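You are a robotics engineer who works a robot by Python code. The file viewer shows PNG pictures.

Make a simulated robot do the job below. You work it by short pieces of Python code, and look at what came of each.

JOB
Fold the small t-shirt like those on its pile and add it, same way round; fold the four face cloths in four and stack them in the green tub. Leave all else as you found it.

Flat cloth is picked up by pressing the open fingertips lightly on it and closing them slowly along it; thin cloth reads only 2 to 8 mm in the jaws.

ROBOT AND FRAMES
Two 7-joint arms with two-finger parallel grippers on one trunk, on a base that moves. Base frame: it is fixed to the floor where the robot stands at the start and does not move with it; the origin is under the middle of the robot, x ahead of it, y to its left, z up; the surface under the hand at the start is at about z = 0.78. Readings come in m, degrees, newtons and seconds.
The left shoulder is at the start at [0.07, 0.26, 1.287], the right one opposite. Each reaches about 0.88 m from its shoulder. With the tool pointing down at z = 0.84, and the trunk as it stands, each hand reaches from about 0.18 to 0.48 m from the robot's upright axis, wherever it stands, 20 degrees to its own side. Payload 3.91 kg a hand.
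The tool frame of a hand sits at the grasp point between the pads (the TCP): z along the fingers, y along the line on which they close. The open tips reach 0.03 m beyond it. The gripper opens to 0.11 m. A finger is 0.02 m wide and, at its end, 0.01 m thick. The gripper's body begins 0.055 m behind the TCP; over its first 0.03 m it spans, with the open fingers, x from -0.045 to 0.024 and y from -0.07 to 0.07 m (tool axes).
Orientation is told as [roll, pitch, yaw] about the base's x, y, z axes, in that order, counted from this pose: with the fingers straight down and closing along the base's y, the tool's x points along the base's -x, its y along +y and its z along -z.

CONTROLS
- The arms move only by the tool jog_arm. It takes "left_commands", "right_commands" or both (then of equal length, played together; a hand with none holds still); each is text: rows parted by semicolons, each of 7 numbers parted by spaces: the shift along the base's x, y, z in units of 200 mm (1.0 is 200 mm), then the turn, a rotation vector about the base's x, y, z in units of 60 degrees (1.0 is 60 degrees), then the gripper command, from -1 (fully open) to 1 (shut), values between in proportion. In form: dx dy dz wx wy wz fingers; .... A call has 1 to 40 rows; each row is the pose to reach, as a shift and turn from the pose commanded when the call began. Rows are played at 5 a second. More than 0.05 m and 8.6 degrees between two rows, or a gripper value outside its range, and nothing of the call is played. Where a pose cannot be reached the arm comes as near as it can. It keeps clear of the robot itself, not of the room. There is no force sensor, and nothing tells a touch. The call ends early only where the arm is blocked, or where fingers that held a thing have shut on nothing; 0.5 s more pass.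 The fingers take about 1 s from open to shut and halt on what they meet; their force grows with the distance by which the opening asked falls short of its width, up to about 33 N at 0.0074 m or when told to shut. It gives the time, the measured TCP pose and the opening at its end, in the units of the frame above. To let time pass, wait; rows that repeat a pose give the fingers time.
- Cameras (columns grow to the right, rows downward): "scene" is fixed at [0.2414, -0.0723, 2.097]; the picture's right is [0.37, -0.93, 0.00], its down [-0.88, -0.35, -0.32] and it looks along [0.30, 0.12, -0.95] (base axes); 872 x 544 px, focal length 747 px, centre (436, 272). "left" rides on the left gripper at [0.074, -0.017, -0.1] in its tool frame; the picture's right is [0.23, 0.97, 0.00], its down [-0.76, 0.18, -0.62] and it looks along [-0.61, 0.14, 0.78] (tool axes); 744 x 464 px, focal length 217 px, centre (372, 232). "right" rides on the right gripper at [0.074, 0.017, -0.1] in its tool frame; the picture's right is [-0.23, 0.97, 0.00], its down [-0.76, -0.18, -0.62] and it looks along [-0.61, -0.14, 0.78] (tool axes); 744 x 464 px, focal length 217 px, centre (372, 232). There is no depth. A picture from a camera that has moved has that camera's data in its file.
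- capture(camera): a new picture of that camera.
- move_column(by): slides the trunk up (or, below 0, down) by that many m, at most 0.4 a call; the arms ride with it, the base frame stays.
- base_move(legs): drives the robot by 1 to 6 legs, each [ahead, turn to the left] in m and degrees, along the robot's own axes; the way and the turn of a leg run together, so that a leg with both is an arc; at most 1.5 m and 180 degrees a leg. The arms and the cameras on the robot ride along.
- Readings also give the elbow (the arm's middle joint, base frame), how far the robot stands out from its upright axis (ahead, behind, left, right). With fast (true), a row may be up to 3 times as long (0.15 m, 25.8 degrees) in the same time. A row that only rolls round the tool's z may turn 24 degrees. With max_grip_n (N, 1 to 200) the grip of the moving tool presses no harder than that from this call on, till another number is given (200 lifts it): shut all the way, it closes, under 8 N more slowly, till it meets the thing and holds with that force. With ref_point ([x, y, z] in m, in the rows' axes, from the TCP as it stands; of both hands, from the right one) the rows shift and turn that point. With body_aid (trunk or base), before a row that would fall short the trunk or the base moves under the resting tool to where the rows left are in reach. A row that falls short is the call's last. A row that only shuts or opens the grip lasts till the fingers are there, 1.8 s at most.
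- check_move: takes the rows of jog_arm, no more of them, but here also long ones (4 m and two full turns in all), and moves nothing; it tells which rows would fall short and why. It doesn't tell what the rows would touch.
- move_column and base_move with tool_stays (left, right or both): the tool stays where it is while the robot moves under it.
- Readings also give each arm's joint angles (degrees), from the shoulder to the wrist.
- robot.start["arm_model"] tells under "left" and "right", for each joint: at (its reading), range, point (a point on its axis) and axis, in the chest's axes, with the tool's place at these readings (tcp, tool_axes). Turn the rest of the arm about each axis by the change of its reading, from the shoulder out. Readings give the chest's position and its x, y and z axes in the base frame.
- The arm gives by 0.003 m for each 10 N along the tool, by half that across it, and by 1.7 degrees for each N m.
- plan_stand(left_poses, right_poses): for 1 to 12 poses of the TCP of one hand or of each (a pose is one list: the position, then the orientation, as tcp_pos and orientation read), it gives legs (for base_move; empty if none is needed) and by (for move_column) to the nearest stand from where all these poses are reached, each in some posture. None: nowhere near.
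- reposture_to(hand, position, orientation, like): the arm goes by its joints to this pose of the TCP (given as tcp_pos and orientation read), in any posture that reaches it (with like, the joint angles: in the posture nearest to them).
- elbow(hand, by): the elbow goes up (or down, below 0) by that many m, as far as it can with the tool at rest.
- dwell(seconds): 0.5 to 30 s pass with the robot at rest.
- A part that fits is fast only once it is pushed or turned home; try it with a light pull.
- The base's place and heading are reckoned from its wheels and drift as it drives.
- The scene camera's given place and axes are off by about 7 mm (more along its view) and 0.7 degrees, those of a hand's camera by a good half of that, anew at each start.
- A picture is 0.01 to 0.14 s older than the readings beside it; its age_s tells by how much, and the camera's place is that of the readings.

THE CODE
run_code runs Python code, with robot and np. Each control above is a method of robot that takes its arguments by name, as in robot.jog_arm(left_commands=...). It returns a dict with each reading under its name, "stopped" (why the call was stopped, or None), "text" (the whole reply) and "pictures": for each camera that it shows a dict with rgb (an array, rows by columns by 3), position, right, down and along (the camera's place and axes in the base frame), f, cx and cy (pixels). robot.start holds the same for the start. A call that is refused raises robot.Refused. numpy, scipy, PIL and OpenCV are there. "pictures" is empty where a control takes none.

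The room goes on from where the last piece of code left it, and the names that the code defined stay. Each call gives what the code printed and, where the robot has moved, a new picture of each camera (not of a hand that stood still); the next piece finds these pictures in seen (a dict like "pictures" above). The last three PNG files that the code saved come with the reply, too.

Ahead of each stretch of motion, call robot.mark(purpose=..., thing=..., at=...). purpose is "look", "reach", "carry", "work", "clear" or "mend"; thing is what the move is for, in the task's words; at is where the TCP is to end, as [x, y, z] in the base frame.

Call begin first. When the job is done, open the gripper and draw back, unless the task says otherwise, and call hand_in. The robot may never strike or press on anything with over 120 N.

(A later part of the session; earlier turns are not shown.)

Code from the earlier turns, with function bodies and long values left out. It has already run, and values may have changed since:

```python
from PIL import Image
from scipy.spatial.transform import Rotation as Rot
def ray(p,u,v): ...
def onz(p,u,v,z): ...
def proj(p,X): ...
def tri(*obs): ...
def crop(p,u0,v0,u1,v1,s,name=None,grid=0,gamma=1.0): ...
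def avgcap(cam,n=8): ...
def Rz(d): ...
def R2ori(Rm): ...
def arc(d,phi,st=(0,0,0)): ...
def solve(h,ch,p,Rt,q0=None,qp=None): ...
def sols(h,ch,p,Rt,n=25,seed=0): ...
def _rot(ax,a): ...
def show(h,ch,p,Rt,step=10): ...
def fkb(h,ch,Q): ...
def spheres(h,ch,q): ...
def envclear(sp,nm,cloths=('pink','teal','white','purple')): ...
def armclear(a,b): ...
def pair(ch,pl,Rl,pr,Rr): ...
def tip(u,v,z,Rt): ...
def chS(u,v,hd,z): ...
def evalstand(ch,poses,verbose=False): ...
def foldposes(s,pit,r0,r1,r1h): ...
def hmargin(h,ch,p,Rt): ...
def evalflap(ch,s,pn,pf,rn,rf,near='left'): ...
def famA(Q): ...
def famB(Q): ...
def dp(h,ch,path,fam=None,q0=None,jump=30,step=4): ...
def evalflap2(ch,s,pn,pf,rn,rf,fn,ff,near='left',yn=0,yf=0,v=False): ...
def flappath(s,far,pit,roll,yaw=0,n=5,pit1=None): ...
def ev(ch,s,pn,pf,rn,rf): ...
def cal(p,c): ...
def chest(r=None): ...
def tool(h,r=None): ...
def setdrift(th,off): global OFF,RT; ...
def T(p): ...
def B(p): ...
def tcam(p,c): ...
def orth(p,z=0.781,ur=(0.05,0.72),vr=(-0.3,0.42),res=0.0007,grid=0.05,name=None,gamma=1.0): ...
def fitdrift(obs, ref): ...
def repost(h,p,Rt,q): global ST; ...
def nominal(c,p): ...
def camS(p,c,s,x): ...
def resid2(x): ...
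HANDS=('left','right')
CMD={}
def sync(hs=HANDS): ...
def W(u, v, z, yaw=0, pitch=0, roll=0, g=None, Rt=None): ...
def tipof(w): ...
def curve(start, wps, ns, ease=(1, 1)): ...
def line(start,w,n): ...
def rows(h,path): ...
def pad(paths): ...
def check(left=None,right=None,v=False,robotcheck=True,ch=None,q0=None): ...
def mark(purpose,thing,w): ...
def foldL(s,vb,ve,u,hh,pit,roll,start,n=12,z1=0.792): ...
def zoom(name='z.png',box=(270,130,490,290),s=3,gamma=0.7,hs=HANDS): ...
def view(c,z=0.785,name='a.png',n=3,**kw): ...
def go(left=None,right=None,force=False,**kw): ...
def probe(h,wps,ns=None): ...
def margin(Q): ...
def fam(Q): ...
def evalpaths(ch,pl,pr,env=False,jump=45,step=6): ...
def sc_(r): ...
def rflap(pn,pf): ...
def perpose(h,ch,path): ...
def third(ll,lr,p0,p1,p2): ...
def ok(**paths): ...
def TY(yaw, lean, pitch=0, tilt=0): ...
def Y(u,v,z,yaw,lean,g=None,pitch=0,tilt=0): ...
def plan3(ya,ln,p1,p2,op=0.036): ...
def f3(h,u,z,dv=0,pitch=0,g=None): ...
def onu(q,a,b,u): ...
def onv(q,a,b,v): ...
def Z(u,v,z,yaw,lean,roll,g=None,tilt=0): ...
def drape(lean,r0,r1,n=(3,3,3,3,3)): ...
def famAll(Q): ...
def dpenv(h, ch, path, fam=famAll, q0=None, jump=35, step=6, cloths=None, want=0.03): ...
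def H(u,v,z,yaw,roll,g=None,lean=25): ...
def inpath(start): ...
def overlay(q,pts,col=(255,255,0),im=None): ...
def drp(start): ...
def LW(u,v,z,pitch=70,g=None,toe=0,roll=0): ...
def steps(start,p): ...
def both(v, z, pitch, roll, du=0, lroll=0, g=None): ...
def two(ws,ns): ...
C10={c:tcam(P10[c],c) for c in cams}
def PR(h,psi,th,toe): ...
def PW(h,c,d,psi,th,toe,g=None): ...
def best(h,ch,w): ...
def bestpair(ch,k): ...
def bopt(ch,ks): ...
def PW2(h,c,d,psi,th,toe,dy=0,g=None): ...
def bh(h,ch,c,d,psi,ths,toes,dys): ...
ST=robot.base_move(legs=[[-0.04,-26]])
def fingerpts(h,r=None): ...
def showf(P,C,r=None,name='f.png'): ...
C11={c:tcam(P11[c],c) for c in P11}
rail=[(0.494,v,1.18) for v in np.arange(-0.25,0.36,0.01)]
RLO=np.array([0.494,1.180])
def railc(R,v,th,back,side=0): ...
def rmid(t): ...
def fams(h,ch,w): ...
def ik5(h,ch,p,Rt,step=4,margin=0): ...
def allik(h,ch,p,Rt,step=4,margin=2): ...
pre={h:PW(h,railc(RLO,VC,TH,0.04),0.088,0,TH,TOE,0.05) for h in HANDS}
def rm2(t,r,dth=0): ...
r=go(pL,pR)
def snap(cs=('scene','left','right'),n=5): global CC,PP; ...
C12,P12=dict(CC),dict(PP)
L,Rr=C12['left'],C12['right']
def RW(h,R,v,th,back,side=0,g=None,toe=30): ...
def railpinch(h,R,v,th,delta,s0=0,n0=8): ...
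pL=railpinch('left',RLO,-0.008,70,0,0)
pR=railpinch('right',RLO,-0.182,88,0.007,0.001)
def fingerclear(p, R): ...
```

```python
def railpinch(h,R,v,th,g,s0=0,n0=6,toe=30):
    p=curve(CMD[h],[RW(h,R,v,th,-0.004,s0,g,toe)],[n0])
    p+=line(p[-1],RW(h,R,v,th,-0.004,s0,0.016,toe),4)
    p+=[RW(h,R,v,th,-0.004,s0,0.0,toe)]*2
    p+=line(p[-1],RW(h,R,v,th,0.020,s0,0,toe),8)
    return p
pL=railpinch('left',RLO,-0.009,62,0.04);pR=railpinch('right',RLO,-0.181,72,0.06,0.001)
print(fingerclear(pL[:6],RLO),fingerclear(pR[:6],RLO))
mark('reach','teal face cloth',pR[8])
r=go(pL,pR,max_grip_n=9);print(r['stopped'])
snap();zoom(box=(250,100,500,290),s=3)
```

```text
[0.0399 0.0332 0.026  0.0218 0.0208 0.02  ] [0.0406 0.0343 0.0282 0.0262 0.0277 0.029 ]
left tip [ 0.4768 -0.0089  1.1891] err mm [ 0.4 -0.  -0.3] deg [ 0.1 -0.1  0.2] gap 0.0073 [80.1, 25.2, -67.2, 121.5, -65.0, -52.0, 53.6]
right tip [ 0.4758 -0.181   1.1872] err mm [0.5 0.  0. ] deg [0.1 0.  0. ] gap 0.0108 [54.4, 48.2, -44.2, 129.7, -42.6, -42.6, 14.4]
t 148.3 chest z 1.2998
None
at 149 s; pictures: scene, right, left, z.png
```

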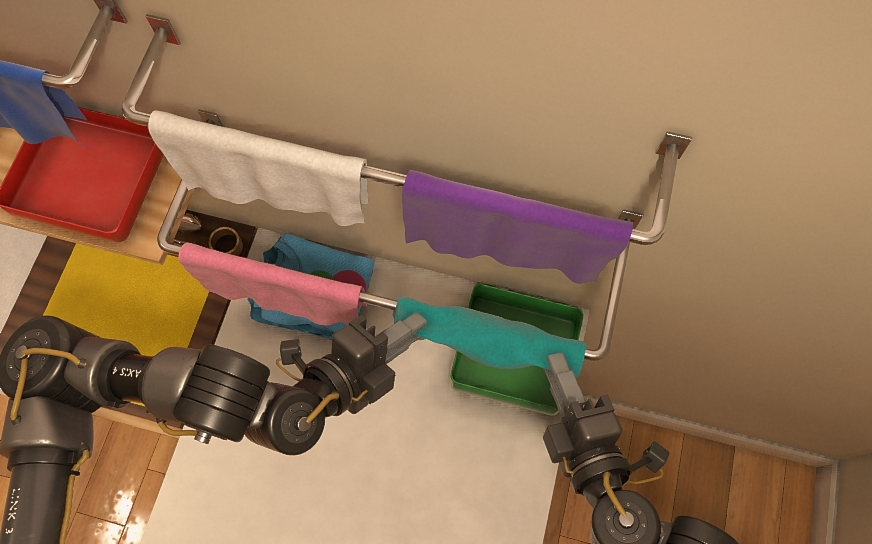

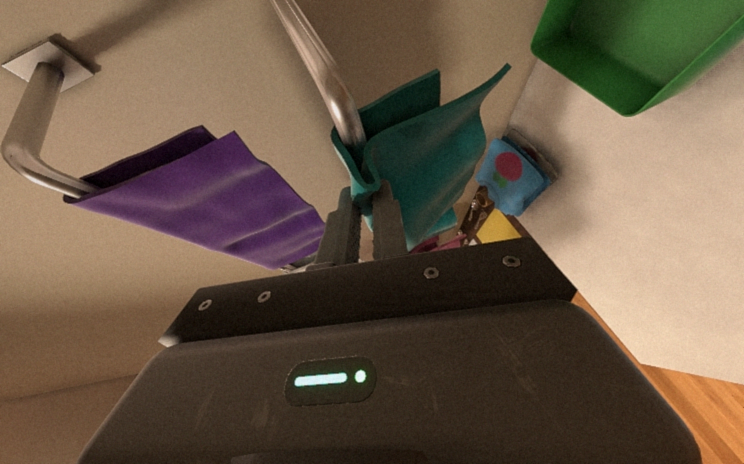

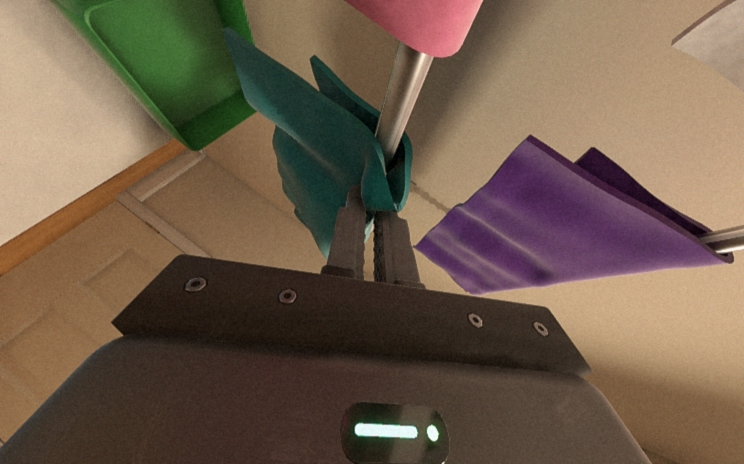

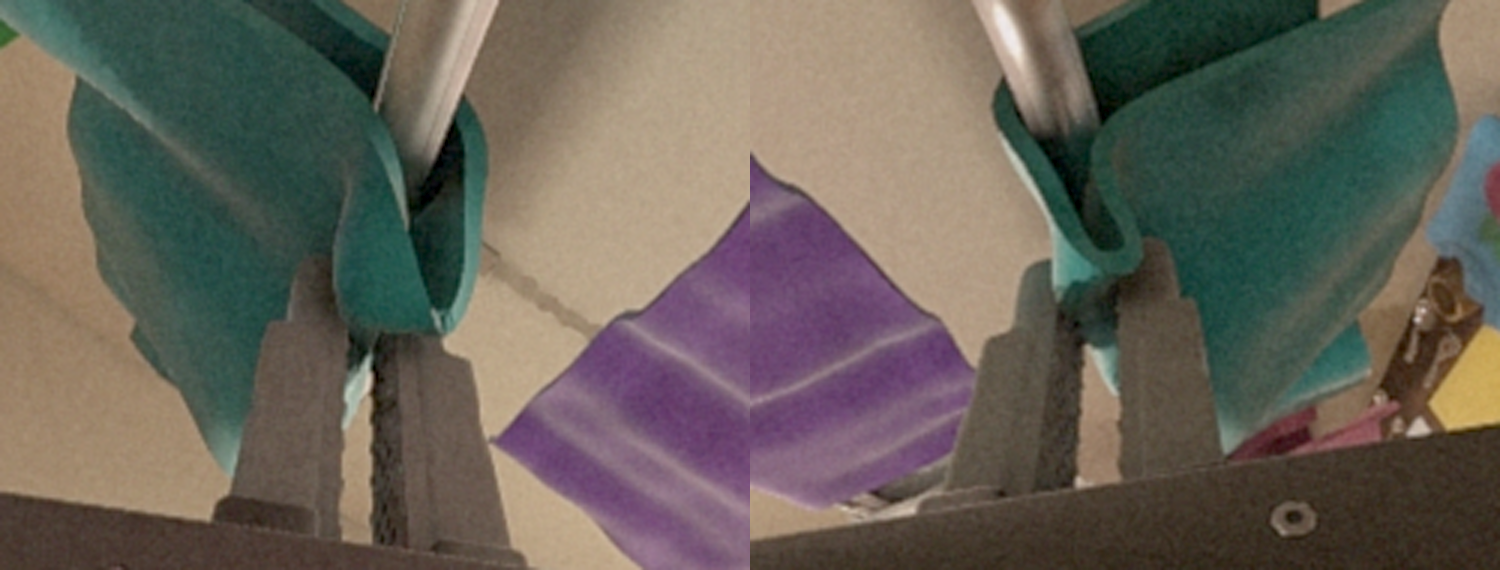

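```python
def now():
    global ST
    r=robot.capture(camera='scene')
    return r
r=now();print(r['left_finger_gap'],r['right_finger_gap'])
CLOTHS=['pink','white','purple']
def laypath(c,psi,d,first,ns,toe=(30,30),thend=(32,38),dy=(0,0),zend=0.797):
    f=Rz(psi)@[1,0,0];c=np.array([c[0],c[1],0]);out={}
    for i,h in enumerate(HANDS):
        def P(a,z,th,k=1): return PW2(h,c+f*a+[0,0,z],d,psi,th,toe[i],dy[i]*k)
        wps=[PW(h,cc,d,ps,th,toe[i]) for cc,ps,th in first]+[P(0.085,0.905,48),P(0.062,0.872,45),P(0.005,0.825,40),P(-0.046,zend,thend[i])]
        out[h]=curve(CMD[h],wps,ns)
    return out
for psi,c in ((33,(0.325,-0.02)),(33,(0.33,0.03)),(28,(0.33,-0.02))):
    p=laypath(c,psi,0.0865,[((0.448,-0.095,1.155),0,60),((0.432,-0.085,1.06),3,55),((0.41,-0.03,0.97),psi*0.6,50)],[5,7,6,6,3,5,6])
    print(psi,c);Q=check(p['left'],p['right'])
```

```text
Traceback (most recent call last):
  File "code100", line 6, in <module>
    r=now();print(r['left_finger_gap'],r['right_finger_gap'])
                  ~^^^^^^^^^^^^^^^^^^^
KeyError: 'left_finger_gap'
at 150 s; pictures: none, as the robot has not moved
```

```python
print(r.keys(),r['text'][:600])
CLOTHS=['pink','white','purple']
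def laypath(c,psi,d,first,ns,toe=(30,30),thend=(32,38),dy=(0,0),zend=0.797):
    f=Rz(psi)@[1,0,0];c=np.array([c[0],c[1],0]);out={}
    for i,h in enumerate(HANDS):
        def P(a,z,th,k=1): return PW2(h,c+f*a+[0,0,z],d,psi,th,toe[i],dy[i]*k)
        wps=[PW(h,cc,d,ps,th,toe[i]) for cc,ps,th in first]+[P(0.085,0.905,48),P(0.062,0.872,45),P(0.005,0.825,40),P(-0.046,zend,thend[i])]
        out[h]=curve(CMD[h],wps,ns)
    return out
for psi,c in ((33,(0.325,-0.02)),(33,(0.33,0.03)),(28,(0.33,-0.02))):
    p=laypath(c,psi,0.0865,[((0.448,-0.095,1.155),0,60),((0.432,-0.085,1.06),3,55),((0.41,-0.03,0.97),psi*0.6,50)],[5,7,6,6,3,5,6])
    print(psi,c);Q=check(p['left'],p['right'])
```

```text
dict_keys(['stopped', 'text', 'taken', 'pictures']) taken
33 (0.325, -0.02)
left 38 rows, step 0.02 3.6 margin 15 env (0.006, 'railLo', 'finger', 0) end [  58.   12. -127.  118.  -20.  -91.   84.]
right 38 rows, step 0.019 3.6 margin 12 env (0.008, 'railLo', 'finger', 0) end [  66.   38. -122.   99.   -2.   -4.    1.]
arms (0.158, 'finger', 'finger', 21)
every row is in reach
33 (0.33, 0.03)
left 38 rows, step 0.024 3.6 margin 15 env (0.006, 'railLo', 'finger', 0) end [  60.   15. -127.  121.  -46.  -90.  110.]
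right 38 rows, step 0.028 3.6 margin 12 env (0.008, 'railLo', 'finger', 0) end [  67.   31. -122.   97.   -2.   -8.    5.]
arms (0.158, 'finger', 'finger', 21)
every row is in reach
28 (0.33, -0.02)
left 38 rows, step 0.02 3.0 margin 16 env (0.006, 'railLo', 'finger', 0) end [  62.    9. -127.  118.  -47.  -86.  110.]
right 38 rows, step 0.019 3.3 margin 12 env (0.008, 'railLo', 'finger', 0) end [  63.   40. -118.  102.   -2.  -10.    2.]
arms (0.159, 'finger', 'finger', 20)
every row is in reach
at 150 s; pictures: scene
```

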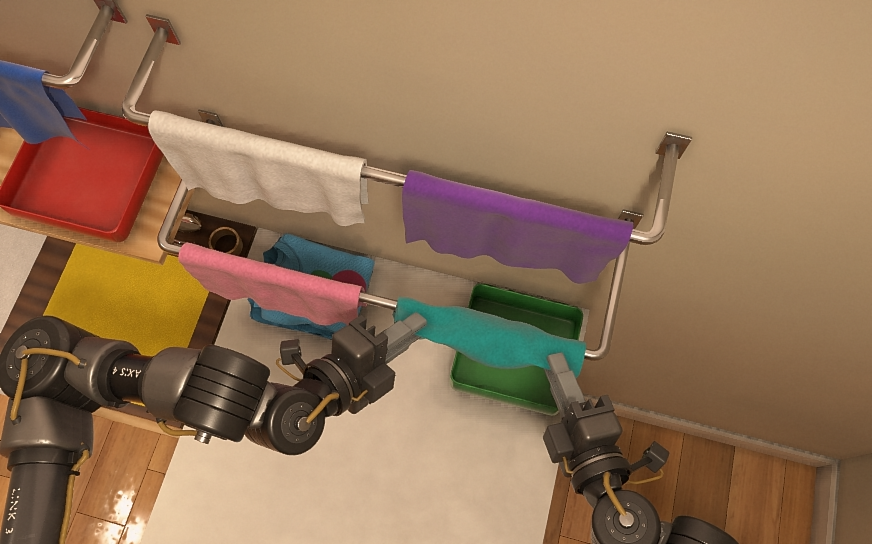

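```python
PSI=33;CL=np.array([0.318,-0.005,0]);f=Rz(PSI)@[1,0,0];D1=0.0865
p={h:curve(CMD[h],[PW(h,(0.448,-0.095,1.155),D1,0,60,30),PW(h,(0.432,-0.085,1.06),D1,3,55,30),PW(h,(0.412,-0.02,0.975),D1,20,50,30),PW(h,CL+f*0.088+[0,0,0.915],D1,PSI,48,30)],[5,6,6,6]) for h in HANDS}
Q=check(p['left'],p['right'])
mark('carry','teal face cloth',p['right'][-1])
r=go(p['left'],p['right'],max_grip_n=25);snap()
```

```text
left 23 rows, step 0.02 3.6 margin 14 env (0.006, 'railLo', 'finger', 0) end [ 47.  32. -84. 129. -56. -95.  72.]
right 23 rows, step 0.02 3.6 margin 12 env (0.008, 'railLo', 'finger', 0) end [  73.   30. -109.   95.  -10.   -4.    6.]
arms (0.16, 'finger', 'finger', 0)
every row is in reach
left tip [0.3452 0.1155 0.9148] err mm [ 0.5 -0.  -0.2] deg [-0.  -0.1  0.1] gap 0.0053 [38.8, 29.9, -72.0, 128.7, -68.5, -95.6, 73.9]
right tip [ 0.4387 -0.0292  0.9145] err mm [-0.3  0.4 -0.6] deg [ 0.1 -0.1 -0.2] gap 0.0048 [46.5, 28.2, -60.6, 92.9, -43.4, -11.3, -13.5]
t 155.6 chest z 1.3002
at 156 s; pictures: scene, right, left
```

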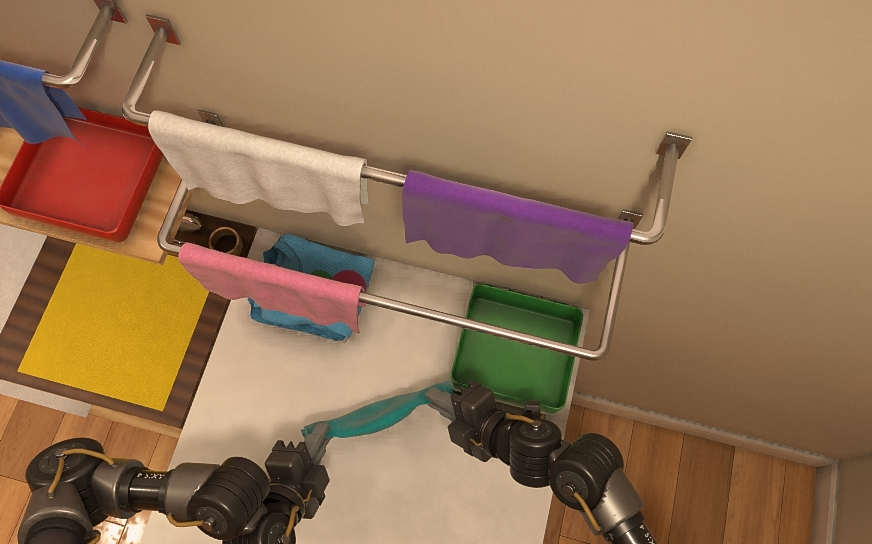

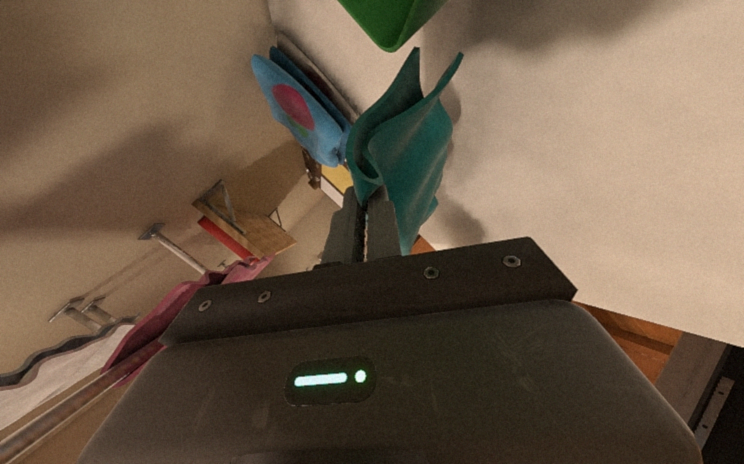

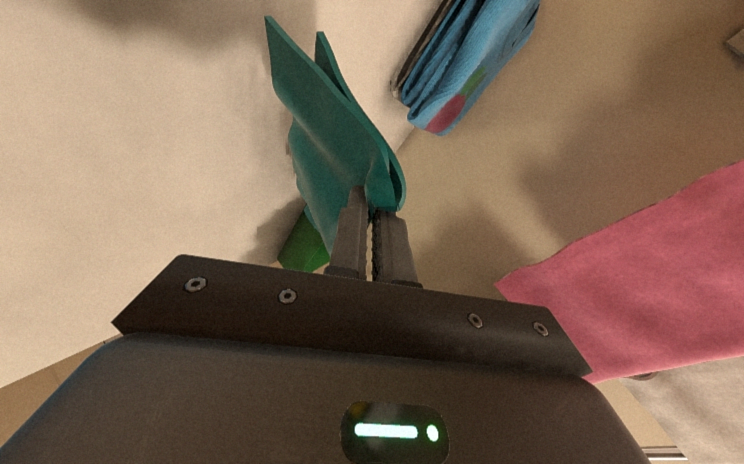

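```python
n_=Rz(PSI)@[0,1,0]
def onplane(q,a,b,nrm,P0):
    o,d=ray(q,a,b);return o+d*((np.array(P0)-o)@nrm)/(d@nrm)
def loc(X,c=None,psi=None):
    c=CL if c is None else c;psi=PSI if psi is None else psi
    return (Rz(-psi)@(X-c)).round(3)
for k in (0.11,0.118,0.125):
    print(k,[loc(onplane(CC['left'],*px,n_,CL+n_*k)) for px in ((267,16),(320,32))],[loc(onplane(CC['right'],*px,n_,CL-n_*k)) for px in ((461,52),(417,47))])
crop(PP['scene'],280,360,480,470,6,name='s.png',grid=20,gamma=0.8);
```

```text
0.11 [array([0.113, 0.11 , 0.763]), array([0.138, 0.11 , 0.792])] [array([ 0.096, -0.11 ,  0.802]), array([ 0.127, -0.11 ,  0.81 ])]
0.118 [array([0.106, 0.118, 0.778]), array([0.129, 0.118, 0.804])] [array([ 0.09 , -0.118,  0.814]), array([ 0.118, -0.118,  0.821])]
0.125 [array([0.099, 0.125, 0.791]), array([0.121, 0.125, 0.815])] [array([ 0.084, -0.125,  0.825]), array([ 0.111, -0.125,  0.831])]
at 156 s; pictures: s.png
```

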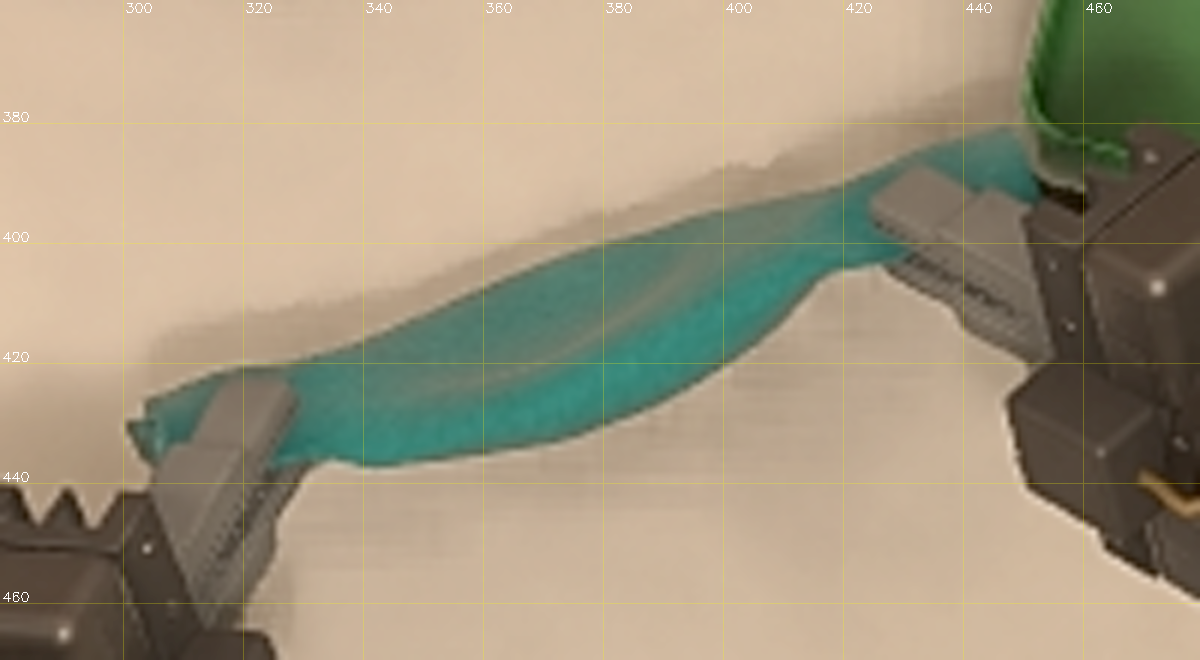

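```python
def PL(h,a,z,th,g=None,d=None,c=None,psi=None,toe=30):
    c=CL if c is None else c;psi=PSI if psi is None else psi
    return PW(h,c+Rz(psi)@[a,0,0]+[0,0,z],D1 if d is None else d,psi,th,toe,g)
thE={'left':32,'right':38}
pd={h:curve(CMD[h],[PL(h,0.068,0.880,45),PL(h,0.008,0.826,40),PL(h,-0.046,0.797,thE[h])],[4,5,6]) for h in HANDS}
rel={h:curve(pd[h][-1],[PL(h,-0.048,0.802,thE[h],0.024),PL(h,-0.075,0.812,thE[h]-4,0.03)],[3,4],(1,0)) for h in HANDS}
for toe2 in (15,22):
  for d2 in (0.04,):
    pre2={h:PW(h,CL+[0,0,0.85],d2,PSI-90,0,toe2,0.055) for h in HANDS}
    pin2={h:PW(h,CL+[0,0,0.785],d2,PSI-90,0,toe2,0.055) for h in HANDS}
    print(toe2,[fams(h,chest(),pre2[h])[:1] for h in HANDS],[fams(h,chest(),pin2[h])[:1] for h in HANDS])
def slerp(A,Bm,t): return Rot.from_rotvec(Rot.from_matrix(Bm@A.T).as_rotvec()*t).as_matrix()@A
tr={}
for h in HANDS:
    a,b=rel[h][-1],pre2[h];m=(tipof(a)+tipof(b))/2;m[2]=0.85
    tr[h]=curve(a,[W(*m,Rt=slerp(a[1],b[1],0.5)),b],[8,9],(0,1))
Q=check(pd['left']+rel['left']+tr['left'],pd['right']+rel['right']+tr['right'])
```

```text
15 [[(28, [85, 5, -118, 81, -56, 13, 20], (6, 38))], [(12, [76, 4, -109, 109, -70, -34, 160], (156, 171))]] [[(26, [76, 3, -116, 70, -57, 10, 12], (-6, 32))], [(23, [70, 4, -114, 100, -60, -37, 148], (134, 166))]]
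22 [[(28, [84, 6, -119, 76, -54, 22, 16], (0, 34))], [(16, [7, 2, -46, 116, 12, -98, 2], (-24, 16))]] [[(26, [74, 3, -115, 63, -57, 19, 6], (-14, 30))], [(27, [66, 8, -113, 104, -56, -48, 144], (116, 165))]]
left 39 rows, step 0.018 6.8 margin 15 env (-0.004, 'pink', 'j5', 38) end [  87.    4. -126.   77.  -46.   26.   21.]
right 39 rows, step 0.018 7.2 margin 12 env (0.034, 'table', 'body', 14) end [  73.    6. -108.  113.  -70.  -44.  160.]
arms (0.058, 'finger', 'finger', 34)
every row is in reach
at 160 s; pictures: scene
```

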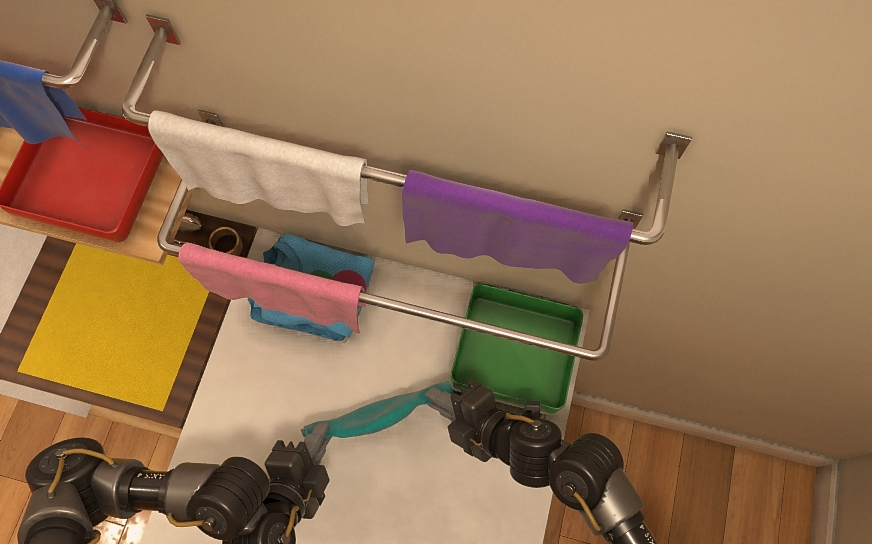

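```python
def cyc(c,psi,toe2=(15,22)):
    c=np.array([c[0],c[1],0]);o={}
    for i,h in enumerate(HANDS):
        pd=curve(CMD[h],[PL(h,0.068,0.880,45,c=c,psi=psi),PL(h,0.008,0.826,40,c=c,psi=psi),PL(h,-0.046,0.797,thE[h],c=c,psi=psi),PL(h,-0.075,0.812,thE[h]-4,0.03,c=c,psi=psi)],[3,2,2,2])
        b=PW(h,c+[0,0,0.835],0.04,psi-90,0,toe2[i],0.055);a=pd[-1];m=(tipof(a)+tipof(b))/2;m[2]=0.845
        tr=curve(a,[W(*m,Rt=slerp(a[1],b[1],0.5)),b,PW(h,c+[0,0,0.785],0.04,psi-90,0,toe2[i],0.055)],[5,5,2])
        up=curve(tr[-1],[PW(h,c+[0.01,-0.01,0.86],0.04,psi-82,10,toe2[i]),PW(h,(0.40,-0.08,0.94),0.04,-22,40,toe2[i]),PW(h,(0.52,-0.14,0.965),0.04,-5,62,toe2[i]),PW(h,(0.64,-0.155,0.92),0.04,0,62,toe2[i]),PW(h,(0.548,-0.155,0.81),0.04,0,40,toe2[i])],[3,5,4,3,3])
        o[h]=pd+tr+up
    return o
for c,psi in (((0.318,-0.005),33),((0.30,-0.02),33),((0.30,-0.02),40),((0.315,-0.03),40),((0.31,0.0),45)):
    print(c,psi);o=cyc(c,psi);Q=check(o['left'],o['right'],robotcheck=False)
    print('  ',robot.check_move(**{h+'_commands':rows(h,o[h]) for h in HANDS})['text'][:200])
    if Q['left'] is not None: print('   left env',[envclear(*spheres('left',chest(),q),CLOTHS)[0] for q in Q['left'][16:]]); print('   margins',margin(Q['left']).round(0).astype(int).tolist())
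    if Q['right'] is not None: print('   margins',margin(Q['right']).round(0).astype(int).tolist())
```

```text
(0.318, -0.005) 33
left 39 rows, step 0.06 12.0 margin 15 env (0.014, 'pink', 'j5', 18) end [ 57.  -5. -89.  52. -22. -39.  18.]
right no path at row 31
   every row is in reach
   left env [0.04, 0.02, 0.014, 0.014, 0.015, 0.015, 0.021, 0.031, 0.041, 0.054, 0.064, 0.07, 0.073, 0.073, 0.069, 0.064, 0.057, 0.047, 0.03, 0.028, 0.035, 0.014, 0.018]
   margins [16, 17, 19, 20, 19, 21, 22, 21, 21, 20, 19, 18, 23, 27, 32, 34, 29, 25, 23, 21, 19, 20, 21, 22, 22, 24, 25, 27, 27, 28, 28, 29, 28, 26, 21, 17, 18, 19, 18]
(0.3, -0.02) 33
left 39 rows, step 0.06 12.0 margin 2 env (0.014, 'tub', 'body', 37) end [ 57.  -5. -89.  52. -22. -39.  18.]
right no path at row 31
   left hand would fall short: row 17, 18, 19, 20, 21, 22, 23, 24, 25, 26, 27, 28, 29, 30, 31, 32, 33, 34, 35, 36, 37, 38, 39 (row 17: the arm would meet the robot's body; short by 0.021 m and 12.0 degre
   left env [0.054, 0.037, 0.033, 0.033, 0.034, 0.033, 0.037, 0.046, 0.055, 0.065, 0.072, 0.074, 0.074, 0.072, 0.067, 0.063, 0.057, 0.047, 0.03, 0.028, 0.035, 0.014, 0.018]
   margins [15, 16, 17, 16, 16, 18, 19, 18, 17, 20, 8, 2, 20, 26, 30, 32, 32, 27, 24, 21, 20, 20, 20, 20, 20, 21, 23, 24, 25, 26, 28, 29, 28, 26, 21, 17, 18, 19, 18]
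(0.3, -0.02) 40
left no path at row 12
right no path at row 31
   left hand would fall short: row 17, 18, 19, 20, 21, 22, 23, 24, 25, 26, 27, 28, 29, 30, 31, 32, 33, 34, 35, 36, 37, 38, 39 (row 17: the arm would meet the robot's body; short by 0.015 m and 8.0 degree
(0.315, -0.03) 40
left no path at row 12
right no path at row 31
   left hand would fall short: row 17, 18, 19, 20, 21, 22, 23, 24, 25, 27, 28, 29, 30, 31, 32, 33, 34, 35, 36, 37, 38, 39 (row 17: the arm would meet the robot's body; short by 0.021 m and 12.0 degrees; 
(0.31, 0.0) 45
left no path at row 12
right no path at row 31
   left hand would fall short: row 17, 18, 19, 20, 21, 22, 23, 24, 25, 26, 27, 28, 29, 30, 31, 32, 33, 34, 35, 36, 37, 38, 39 (row 17: the arm would meet the robot's body; short by 0.014 m and 8.0 degree
at 164 s; pictures: scene
```

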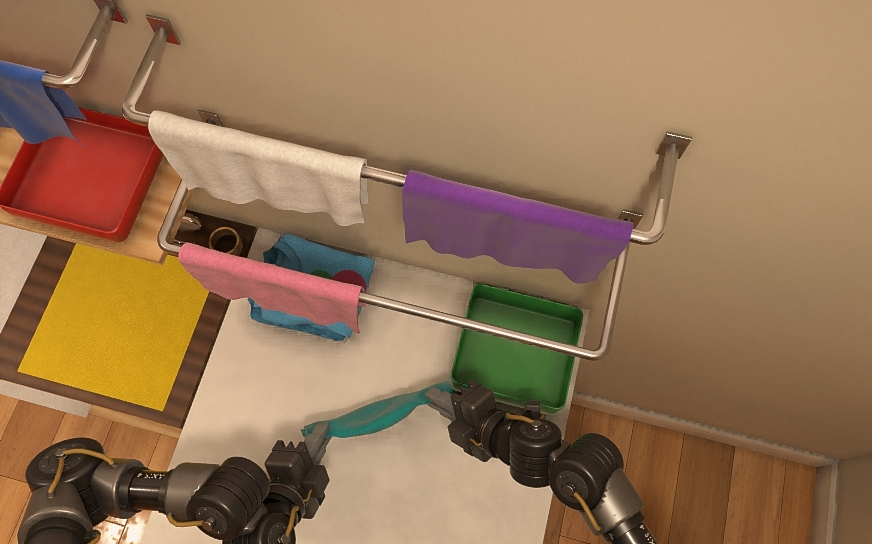

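```python
TOE2={'left':16,'right':22}
pre2={h:PW(h,CL+[0,0,0.835],0.04,PSI-90,0,TOE2[h],0.055) for h in HANDS}
rel={h:curve(pd[h][-1],[PL(h,-0.048,0.802,thE[h],0.024),PL(h,-0.072,0.814,thE[h]-4,0.03)],[3,4],(1,0)) for h in HANDS}
tr={}
for h in HANDS:
    a,b=rel[h][-1],pre2[h];m=(tipof(a)+tipof(b))/2;m[2]=0.845
    tr[h]=curve(a,[W(*m,Rt=slerp(a[1],b[1],0.5)),b],[8,9],(0,1))
ok(left=pd['left']+rel['left']+tr['left'],right=pd['right']+rel['right']+tr['right'])
mark('work','teal face cloth',pd['right'][-1])
r=go(pd['left'],pd['right']);snap(n=2);Pd=dict(PP);Cd=dict(CC)
orth(Cd['scene'],0.785,(0.15,0.52),(-0.2,0.2),0.0005,name='d.png');
for c in HANDS: crop(PP[c],150,0,600,300,2,name=c+'.png',gamma=0.8)
```

```text
left tip [0.2325 0.0426 0.7969] err mm [ 0.1 -0.1 -0.1] deg [ 0.3 -0.2  0.2] gap 0.0052 [44.1, 17.0, -104.1, 118.1, -64.7, -94.6, 105.5]
right tip [ 0.3265 -0.102   0.7972] err mm [0.  0.5 0.1] deg [0.3 0.  0. ] gap 0.0048 [32.6, 37.9, -63.9, 98.4, -39.5, -11.6, -17.9]
t 171.1 chest z 1.2993
at 171 s; pictures: scene, right, left, d.png, left.png, right.png
```

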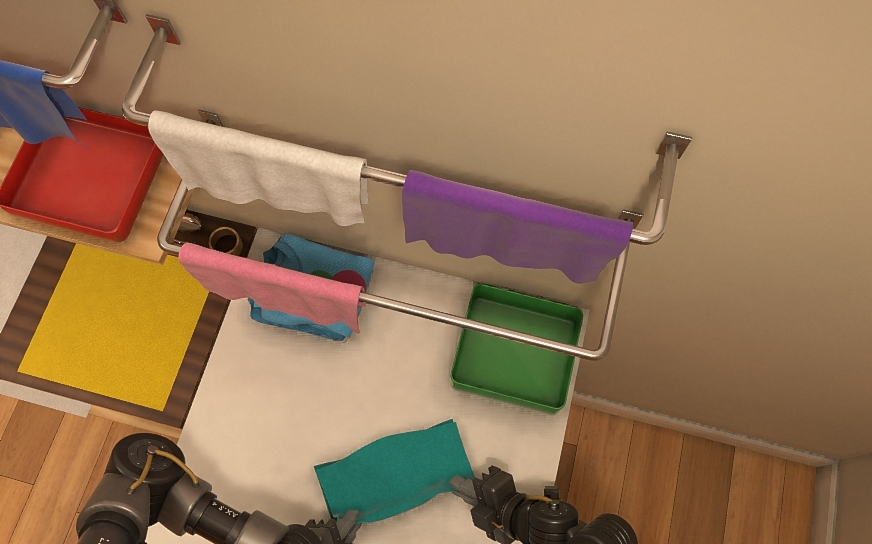

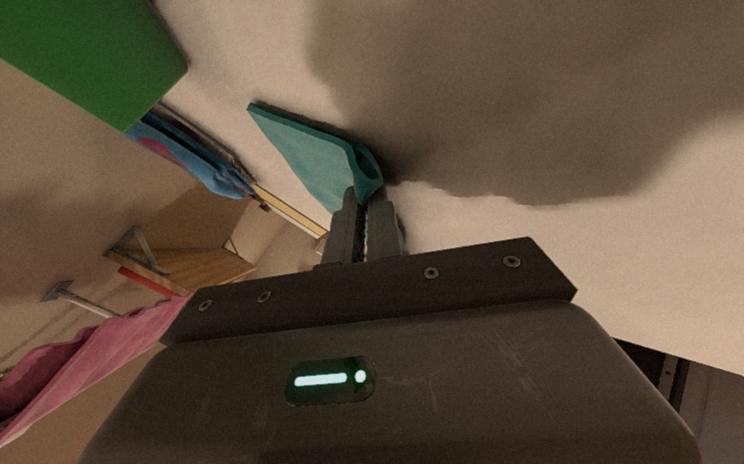

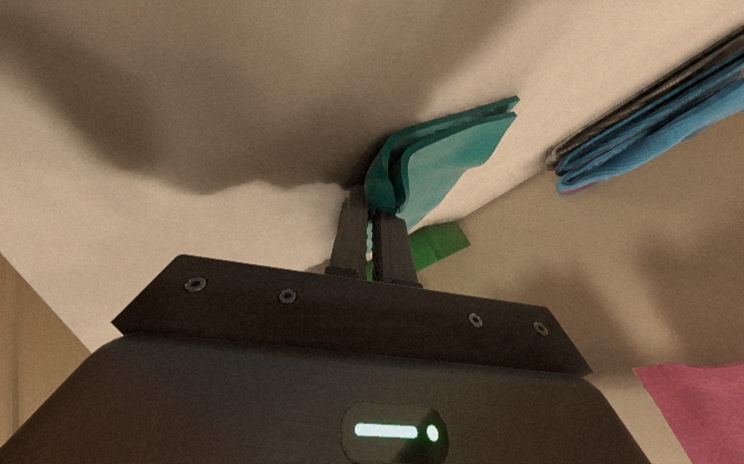

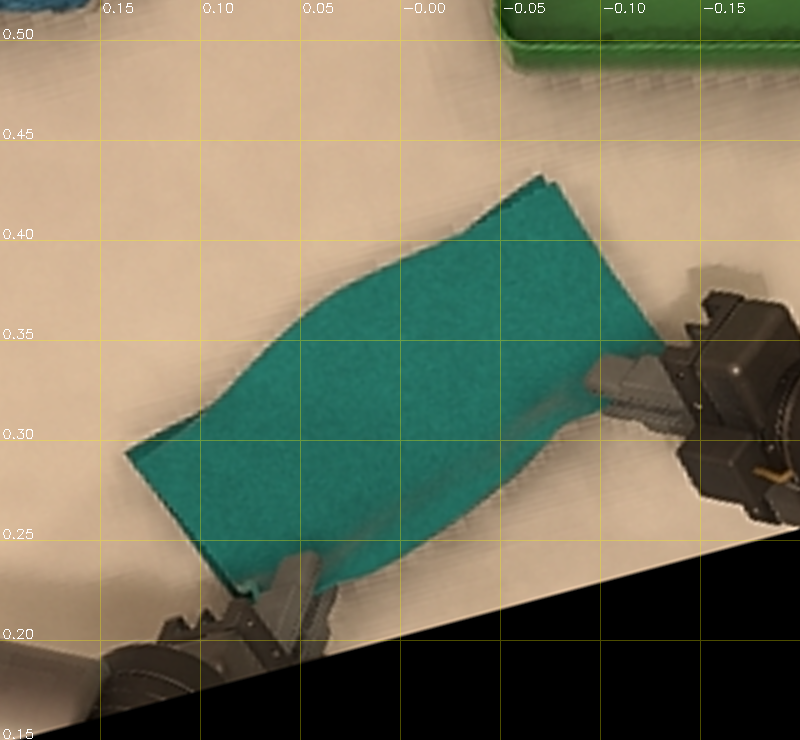

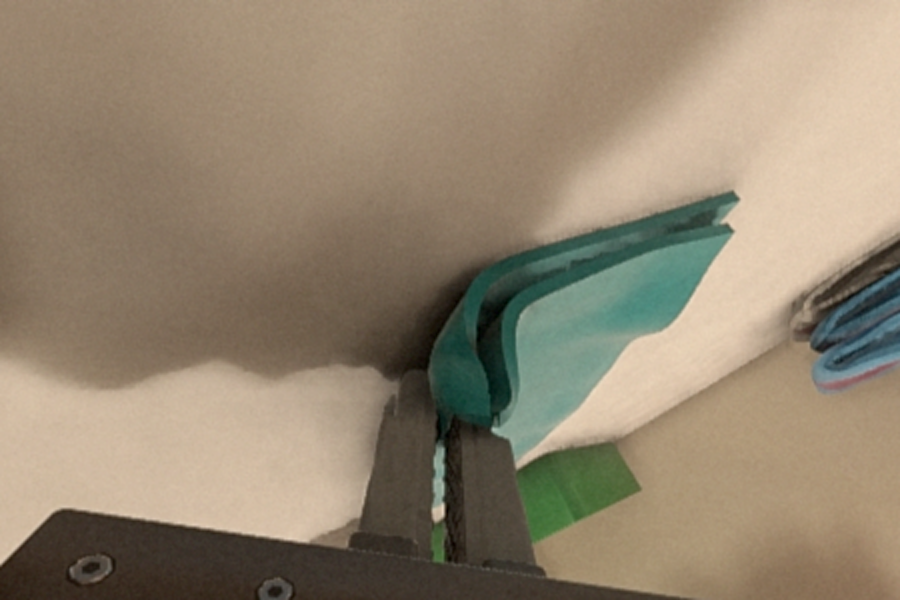

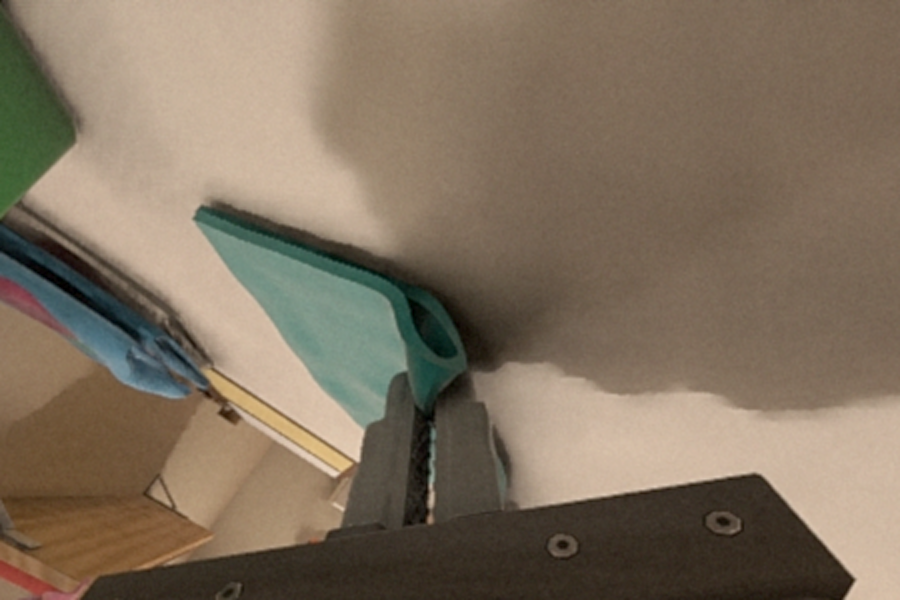

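```python
C2=CL+n_*0.007-f*0.004
pre2={h:PW(h,C2+[0,0,0.832],0.04,PSI-90,0,TOE2[h],0.055) for h in HANDS}
for h in HANDS:
    a,b=rel[h][-1],pre2[h];m=(tipof(a)+tipof(b))/2;m[2]=0.845
    tr[h]=curve(a,[W(*m,Rt=slerp(a[1],b[1],0.5)),b],[8,9],(0,1))
mark('reach','teal face cloth',pre2['right'])
r=go(rel['left']+tr['left'],rel['right']+tr['right']);snap(n=3)
def lorth(q,z,c,psi,name=None,ar=(-0.12,0.12),nr=(-0.17,0.17),res=0.0004,gamma=0.8):
    # rectified picture in the strip's own frame
    p=dict(q);M=Rz(-psi);p['position']=M@(q['position']-np.array([c[0],c[1],0]))
    for k in ('right','down','along'):p[k]=M@q[k]
    return orth(p,z,ar,nr,res,grid=0.02,name=name,gamma=gamma)
for c in CC: lorth(CC[c],0.786,C2,PSI,c+'_o.png')
```

```text
left tip [0.3446 0.0207 0.8316] err mm [ 0.2  0.3 -0.4] deg [-0.2 -0.1 -0.1] gap 0.0552 [74.4, 8.2, -101.6, 76.3, -69.7, 3.9, 10.6]
right tip [ 0.277  -0.0227  0.8318] err mm [-0.3  0.5 -0.2] deg [-0.1 -0.1 -0.1] gap 0.0548 [58.4, 8.6, -92.3, 110.0, -83.3, -52.1, 152.6]
t 176.4 chest z 1.2999
at 176 s; pictures: scene, right, left, scene_o.png, left_o.png, right_o.png
```

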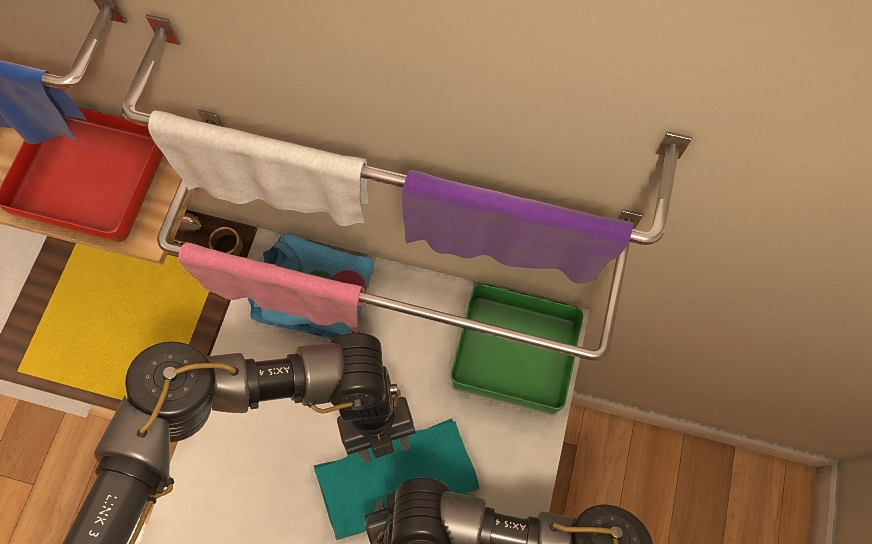

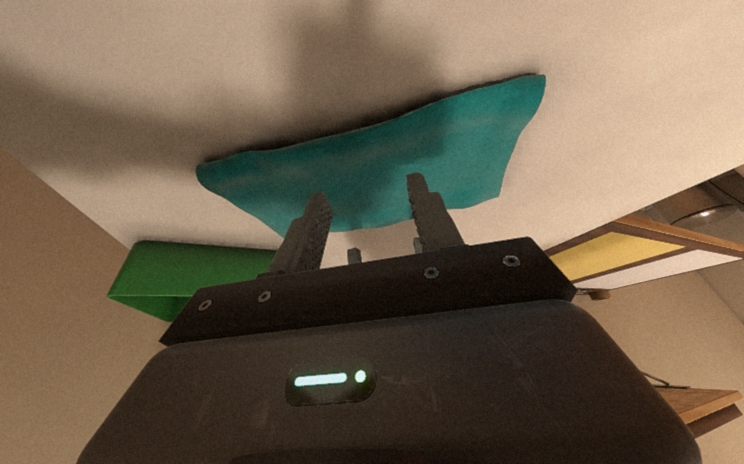

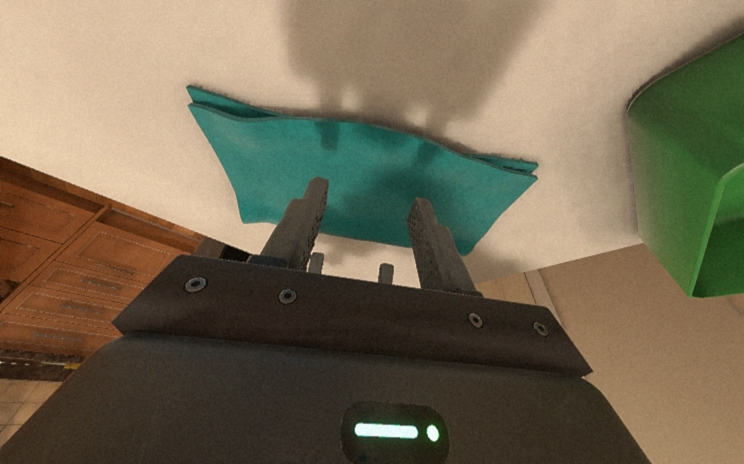

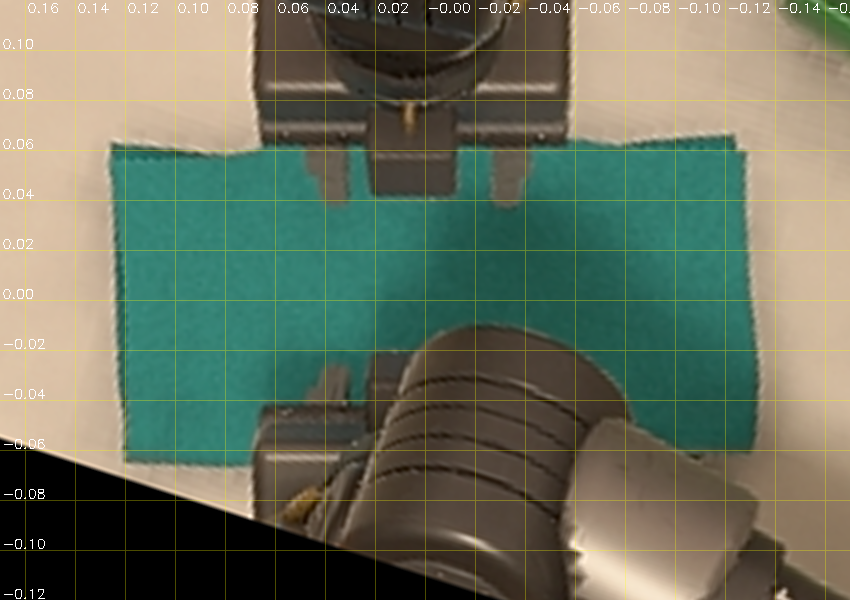

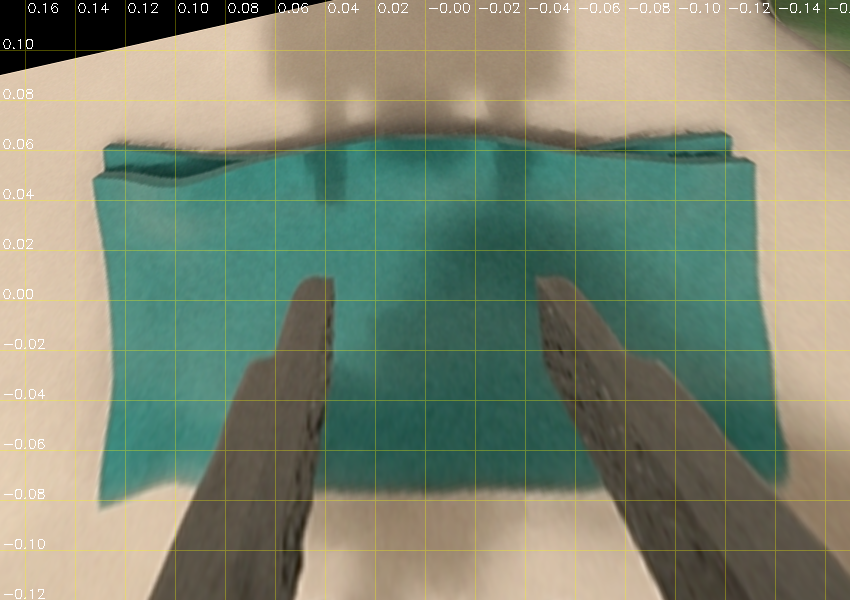

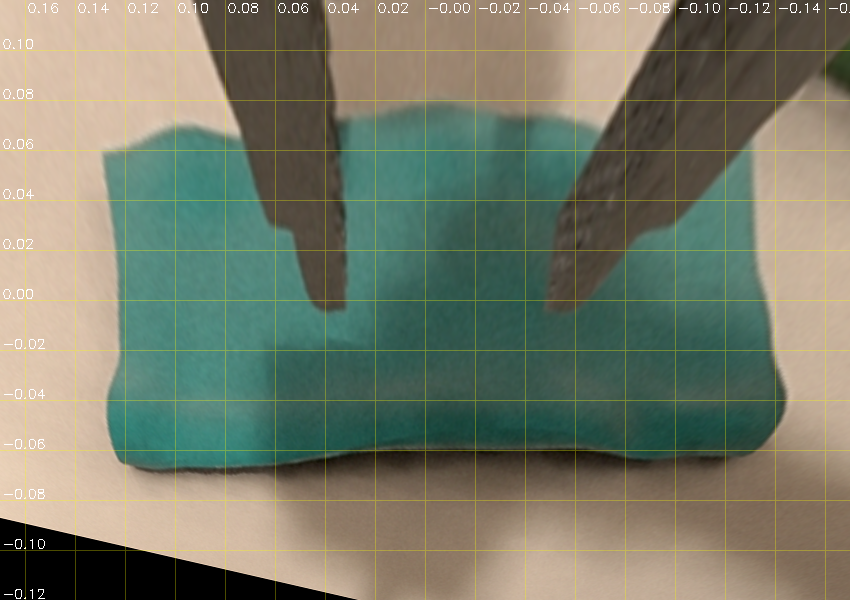

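```python
def tubpts(u0,u1,v0,v1,z): return [(u,v,z) for u in np.linspace(u0,u1,19) for v in (v0,v1)]+[(u,v,z) for v in np.linspace(v0,v1,21) for u in (u0,u1)]
orth(CC['scene'],0.83,(0.46,0.71),(-0.29,-0.01),0.0004,grid=0.02,name='t1.png',gamma=0.7)
tp=tubpts(0.49,0.675,-0.255,-0.048,0.83)
a=crop(overlay(C11['right'],tp),240,10,400,210,4,gamma=0.7);b=crop(overlay(C11['left'],tp),250,50,410,250,4,gamma=0.7)
Image.fromarray(np.hstack([a,b])).save('t2.png')
a=crop(overlay(CC['left'],tp),584,0,744,320,3,gamma=0.7);b=crop(overlay(C12['left'],tp),60,0,280,160,3,gamma=0.7);c=crop(overlay(C12['right'],tp),460,0,680,160,3,gamma=0.7)
Image.fromarray(np.hstack([a,np.vstack([b,c])])).save('t3.png')
```

```text
at 176 s; pictures: t1.png, t2.png, t3.png
```

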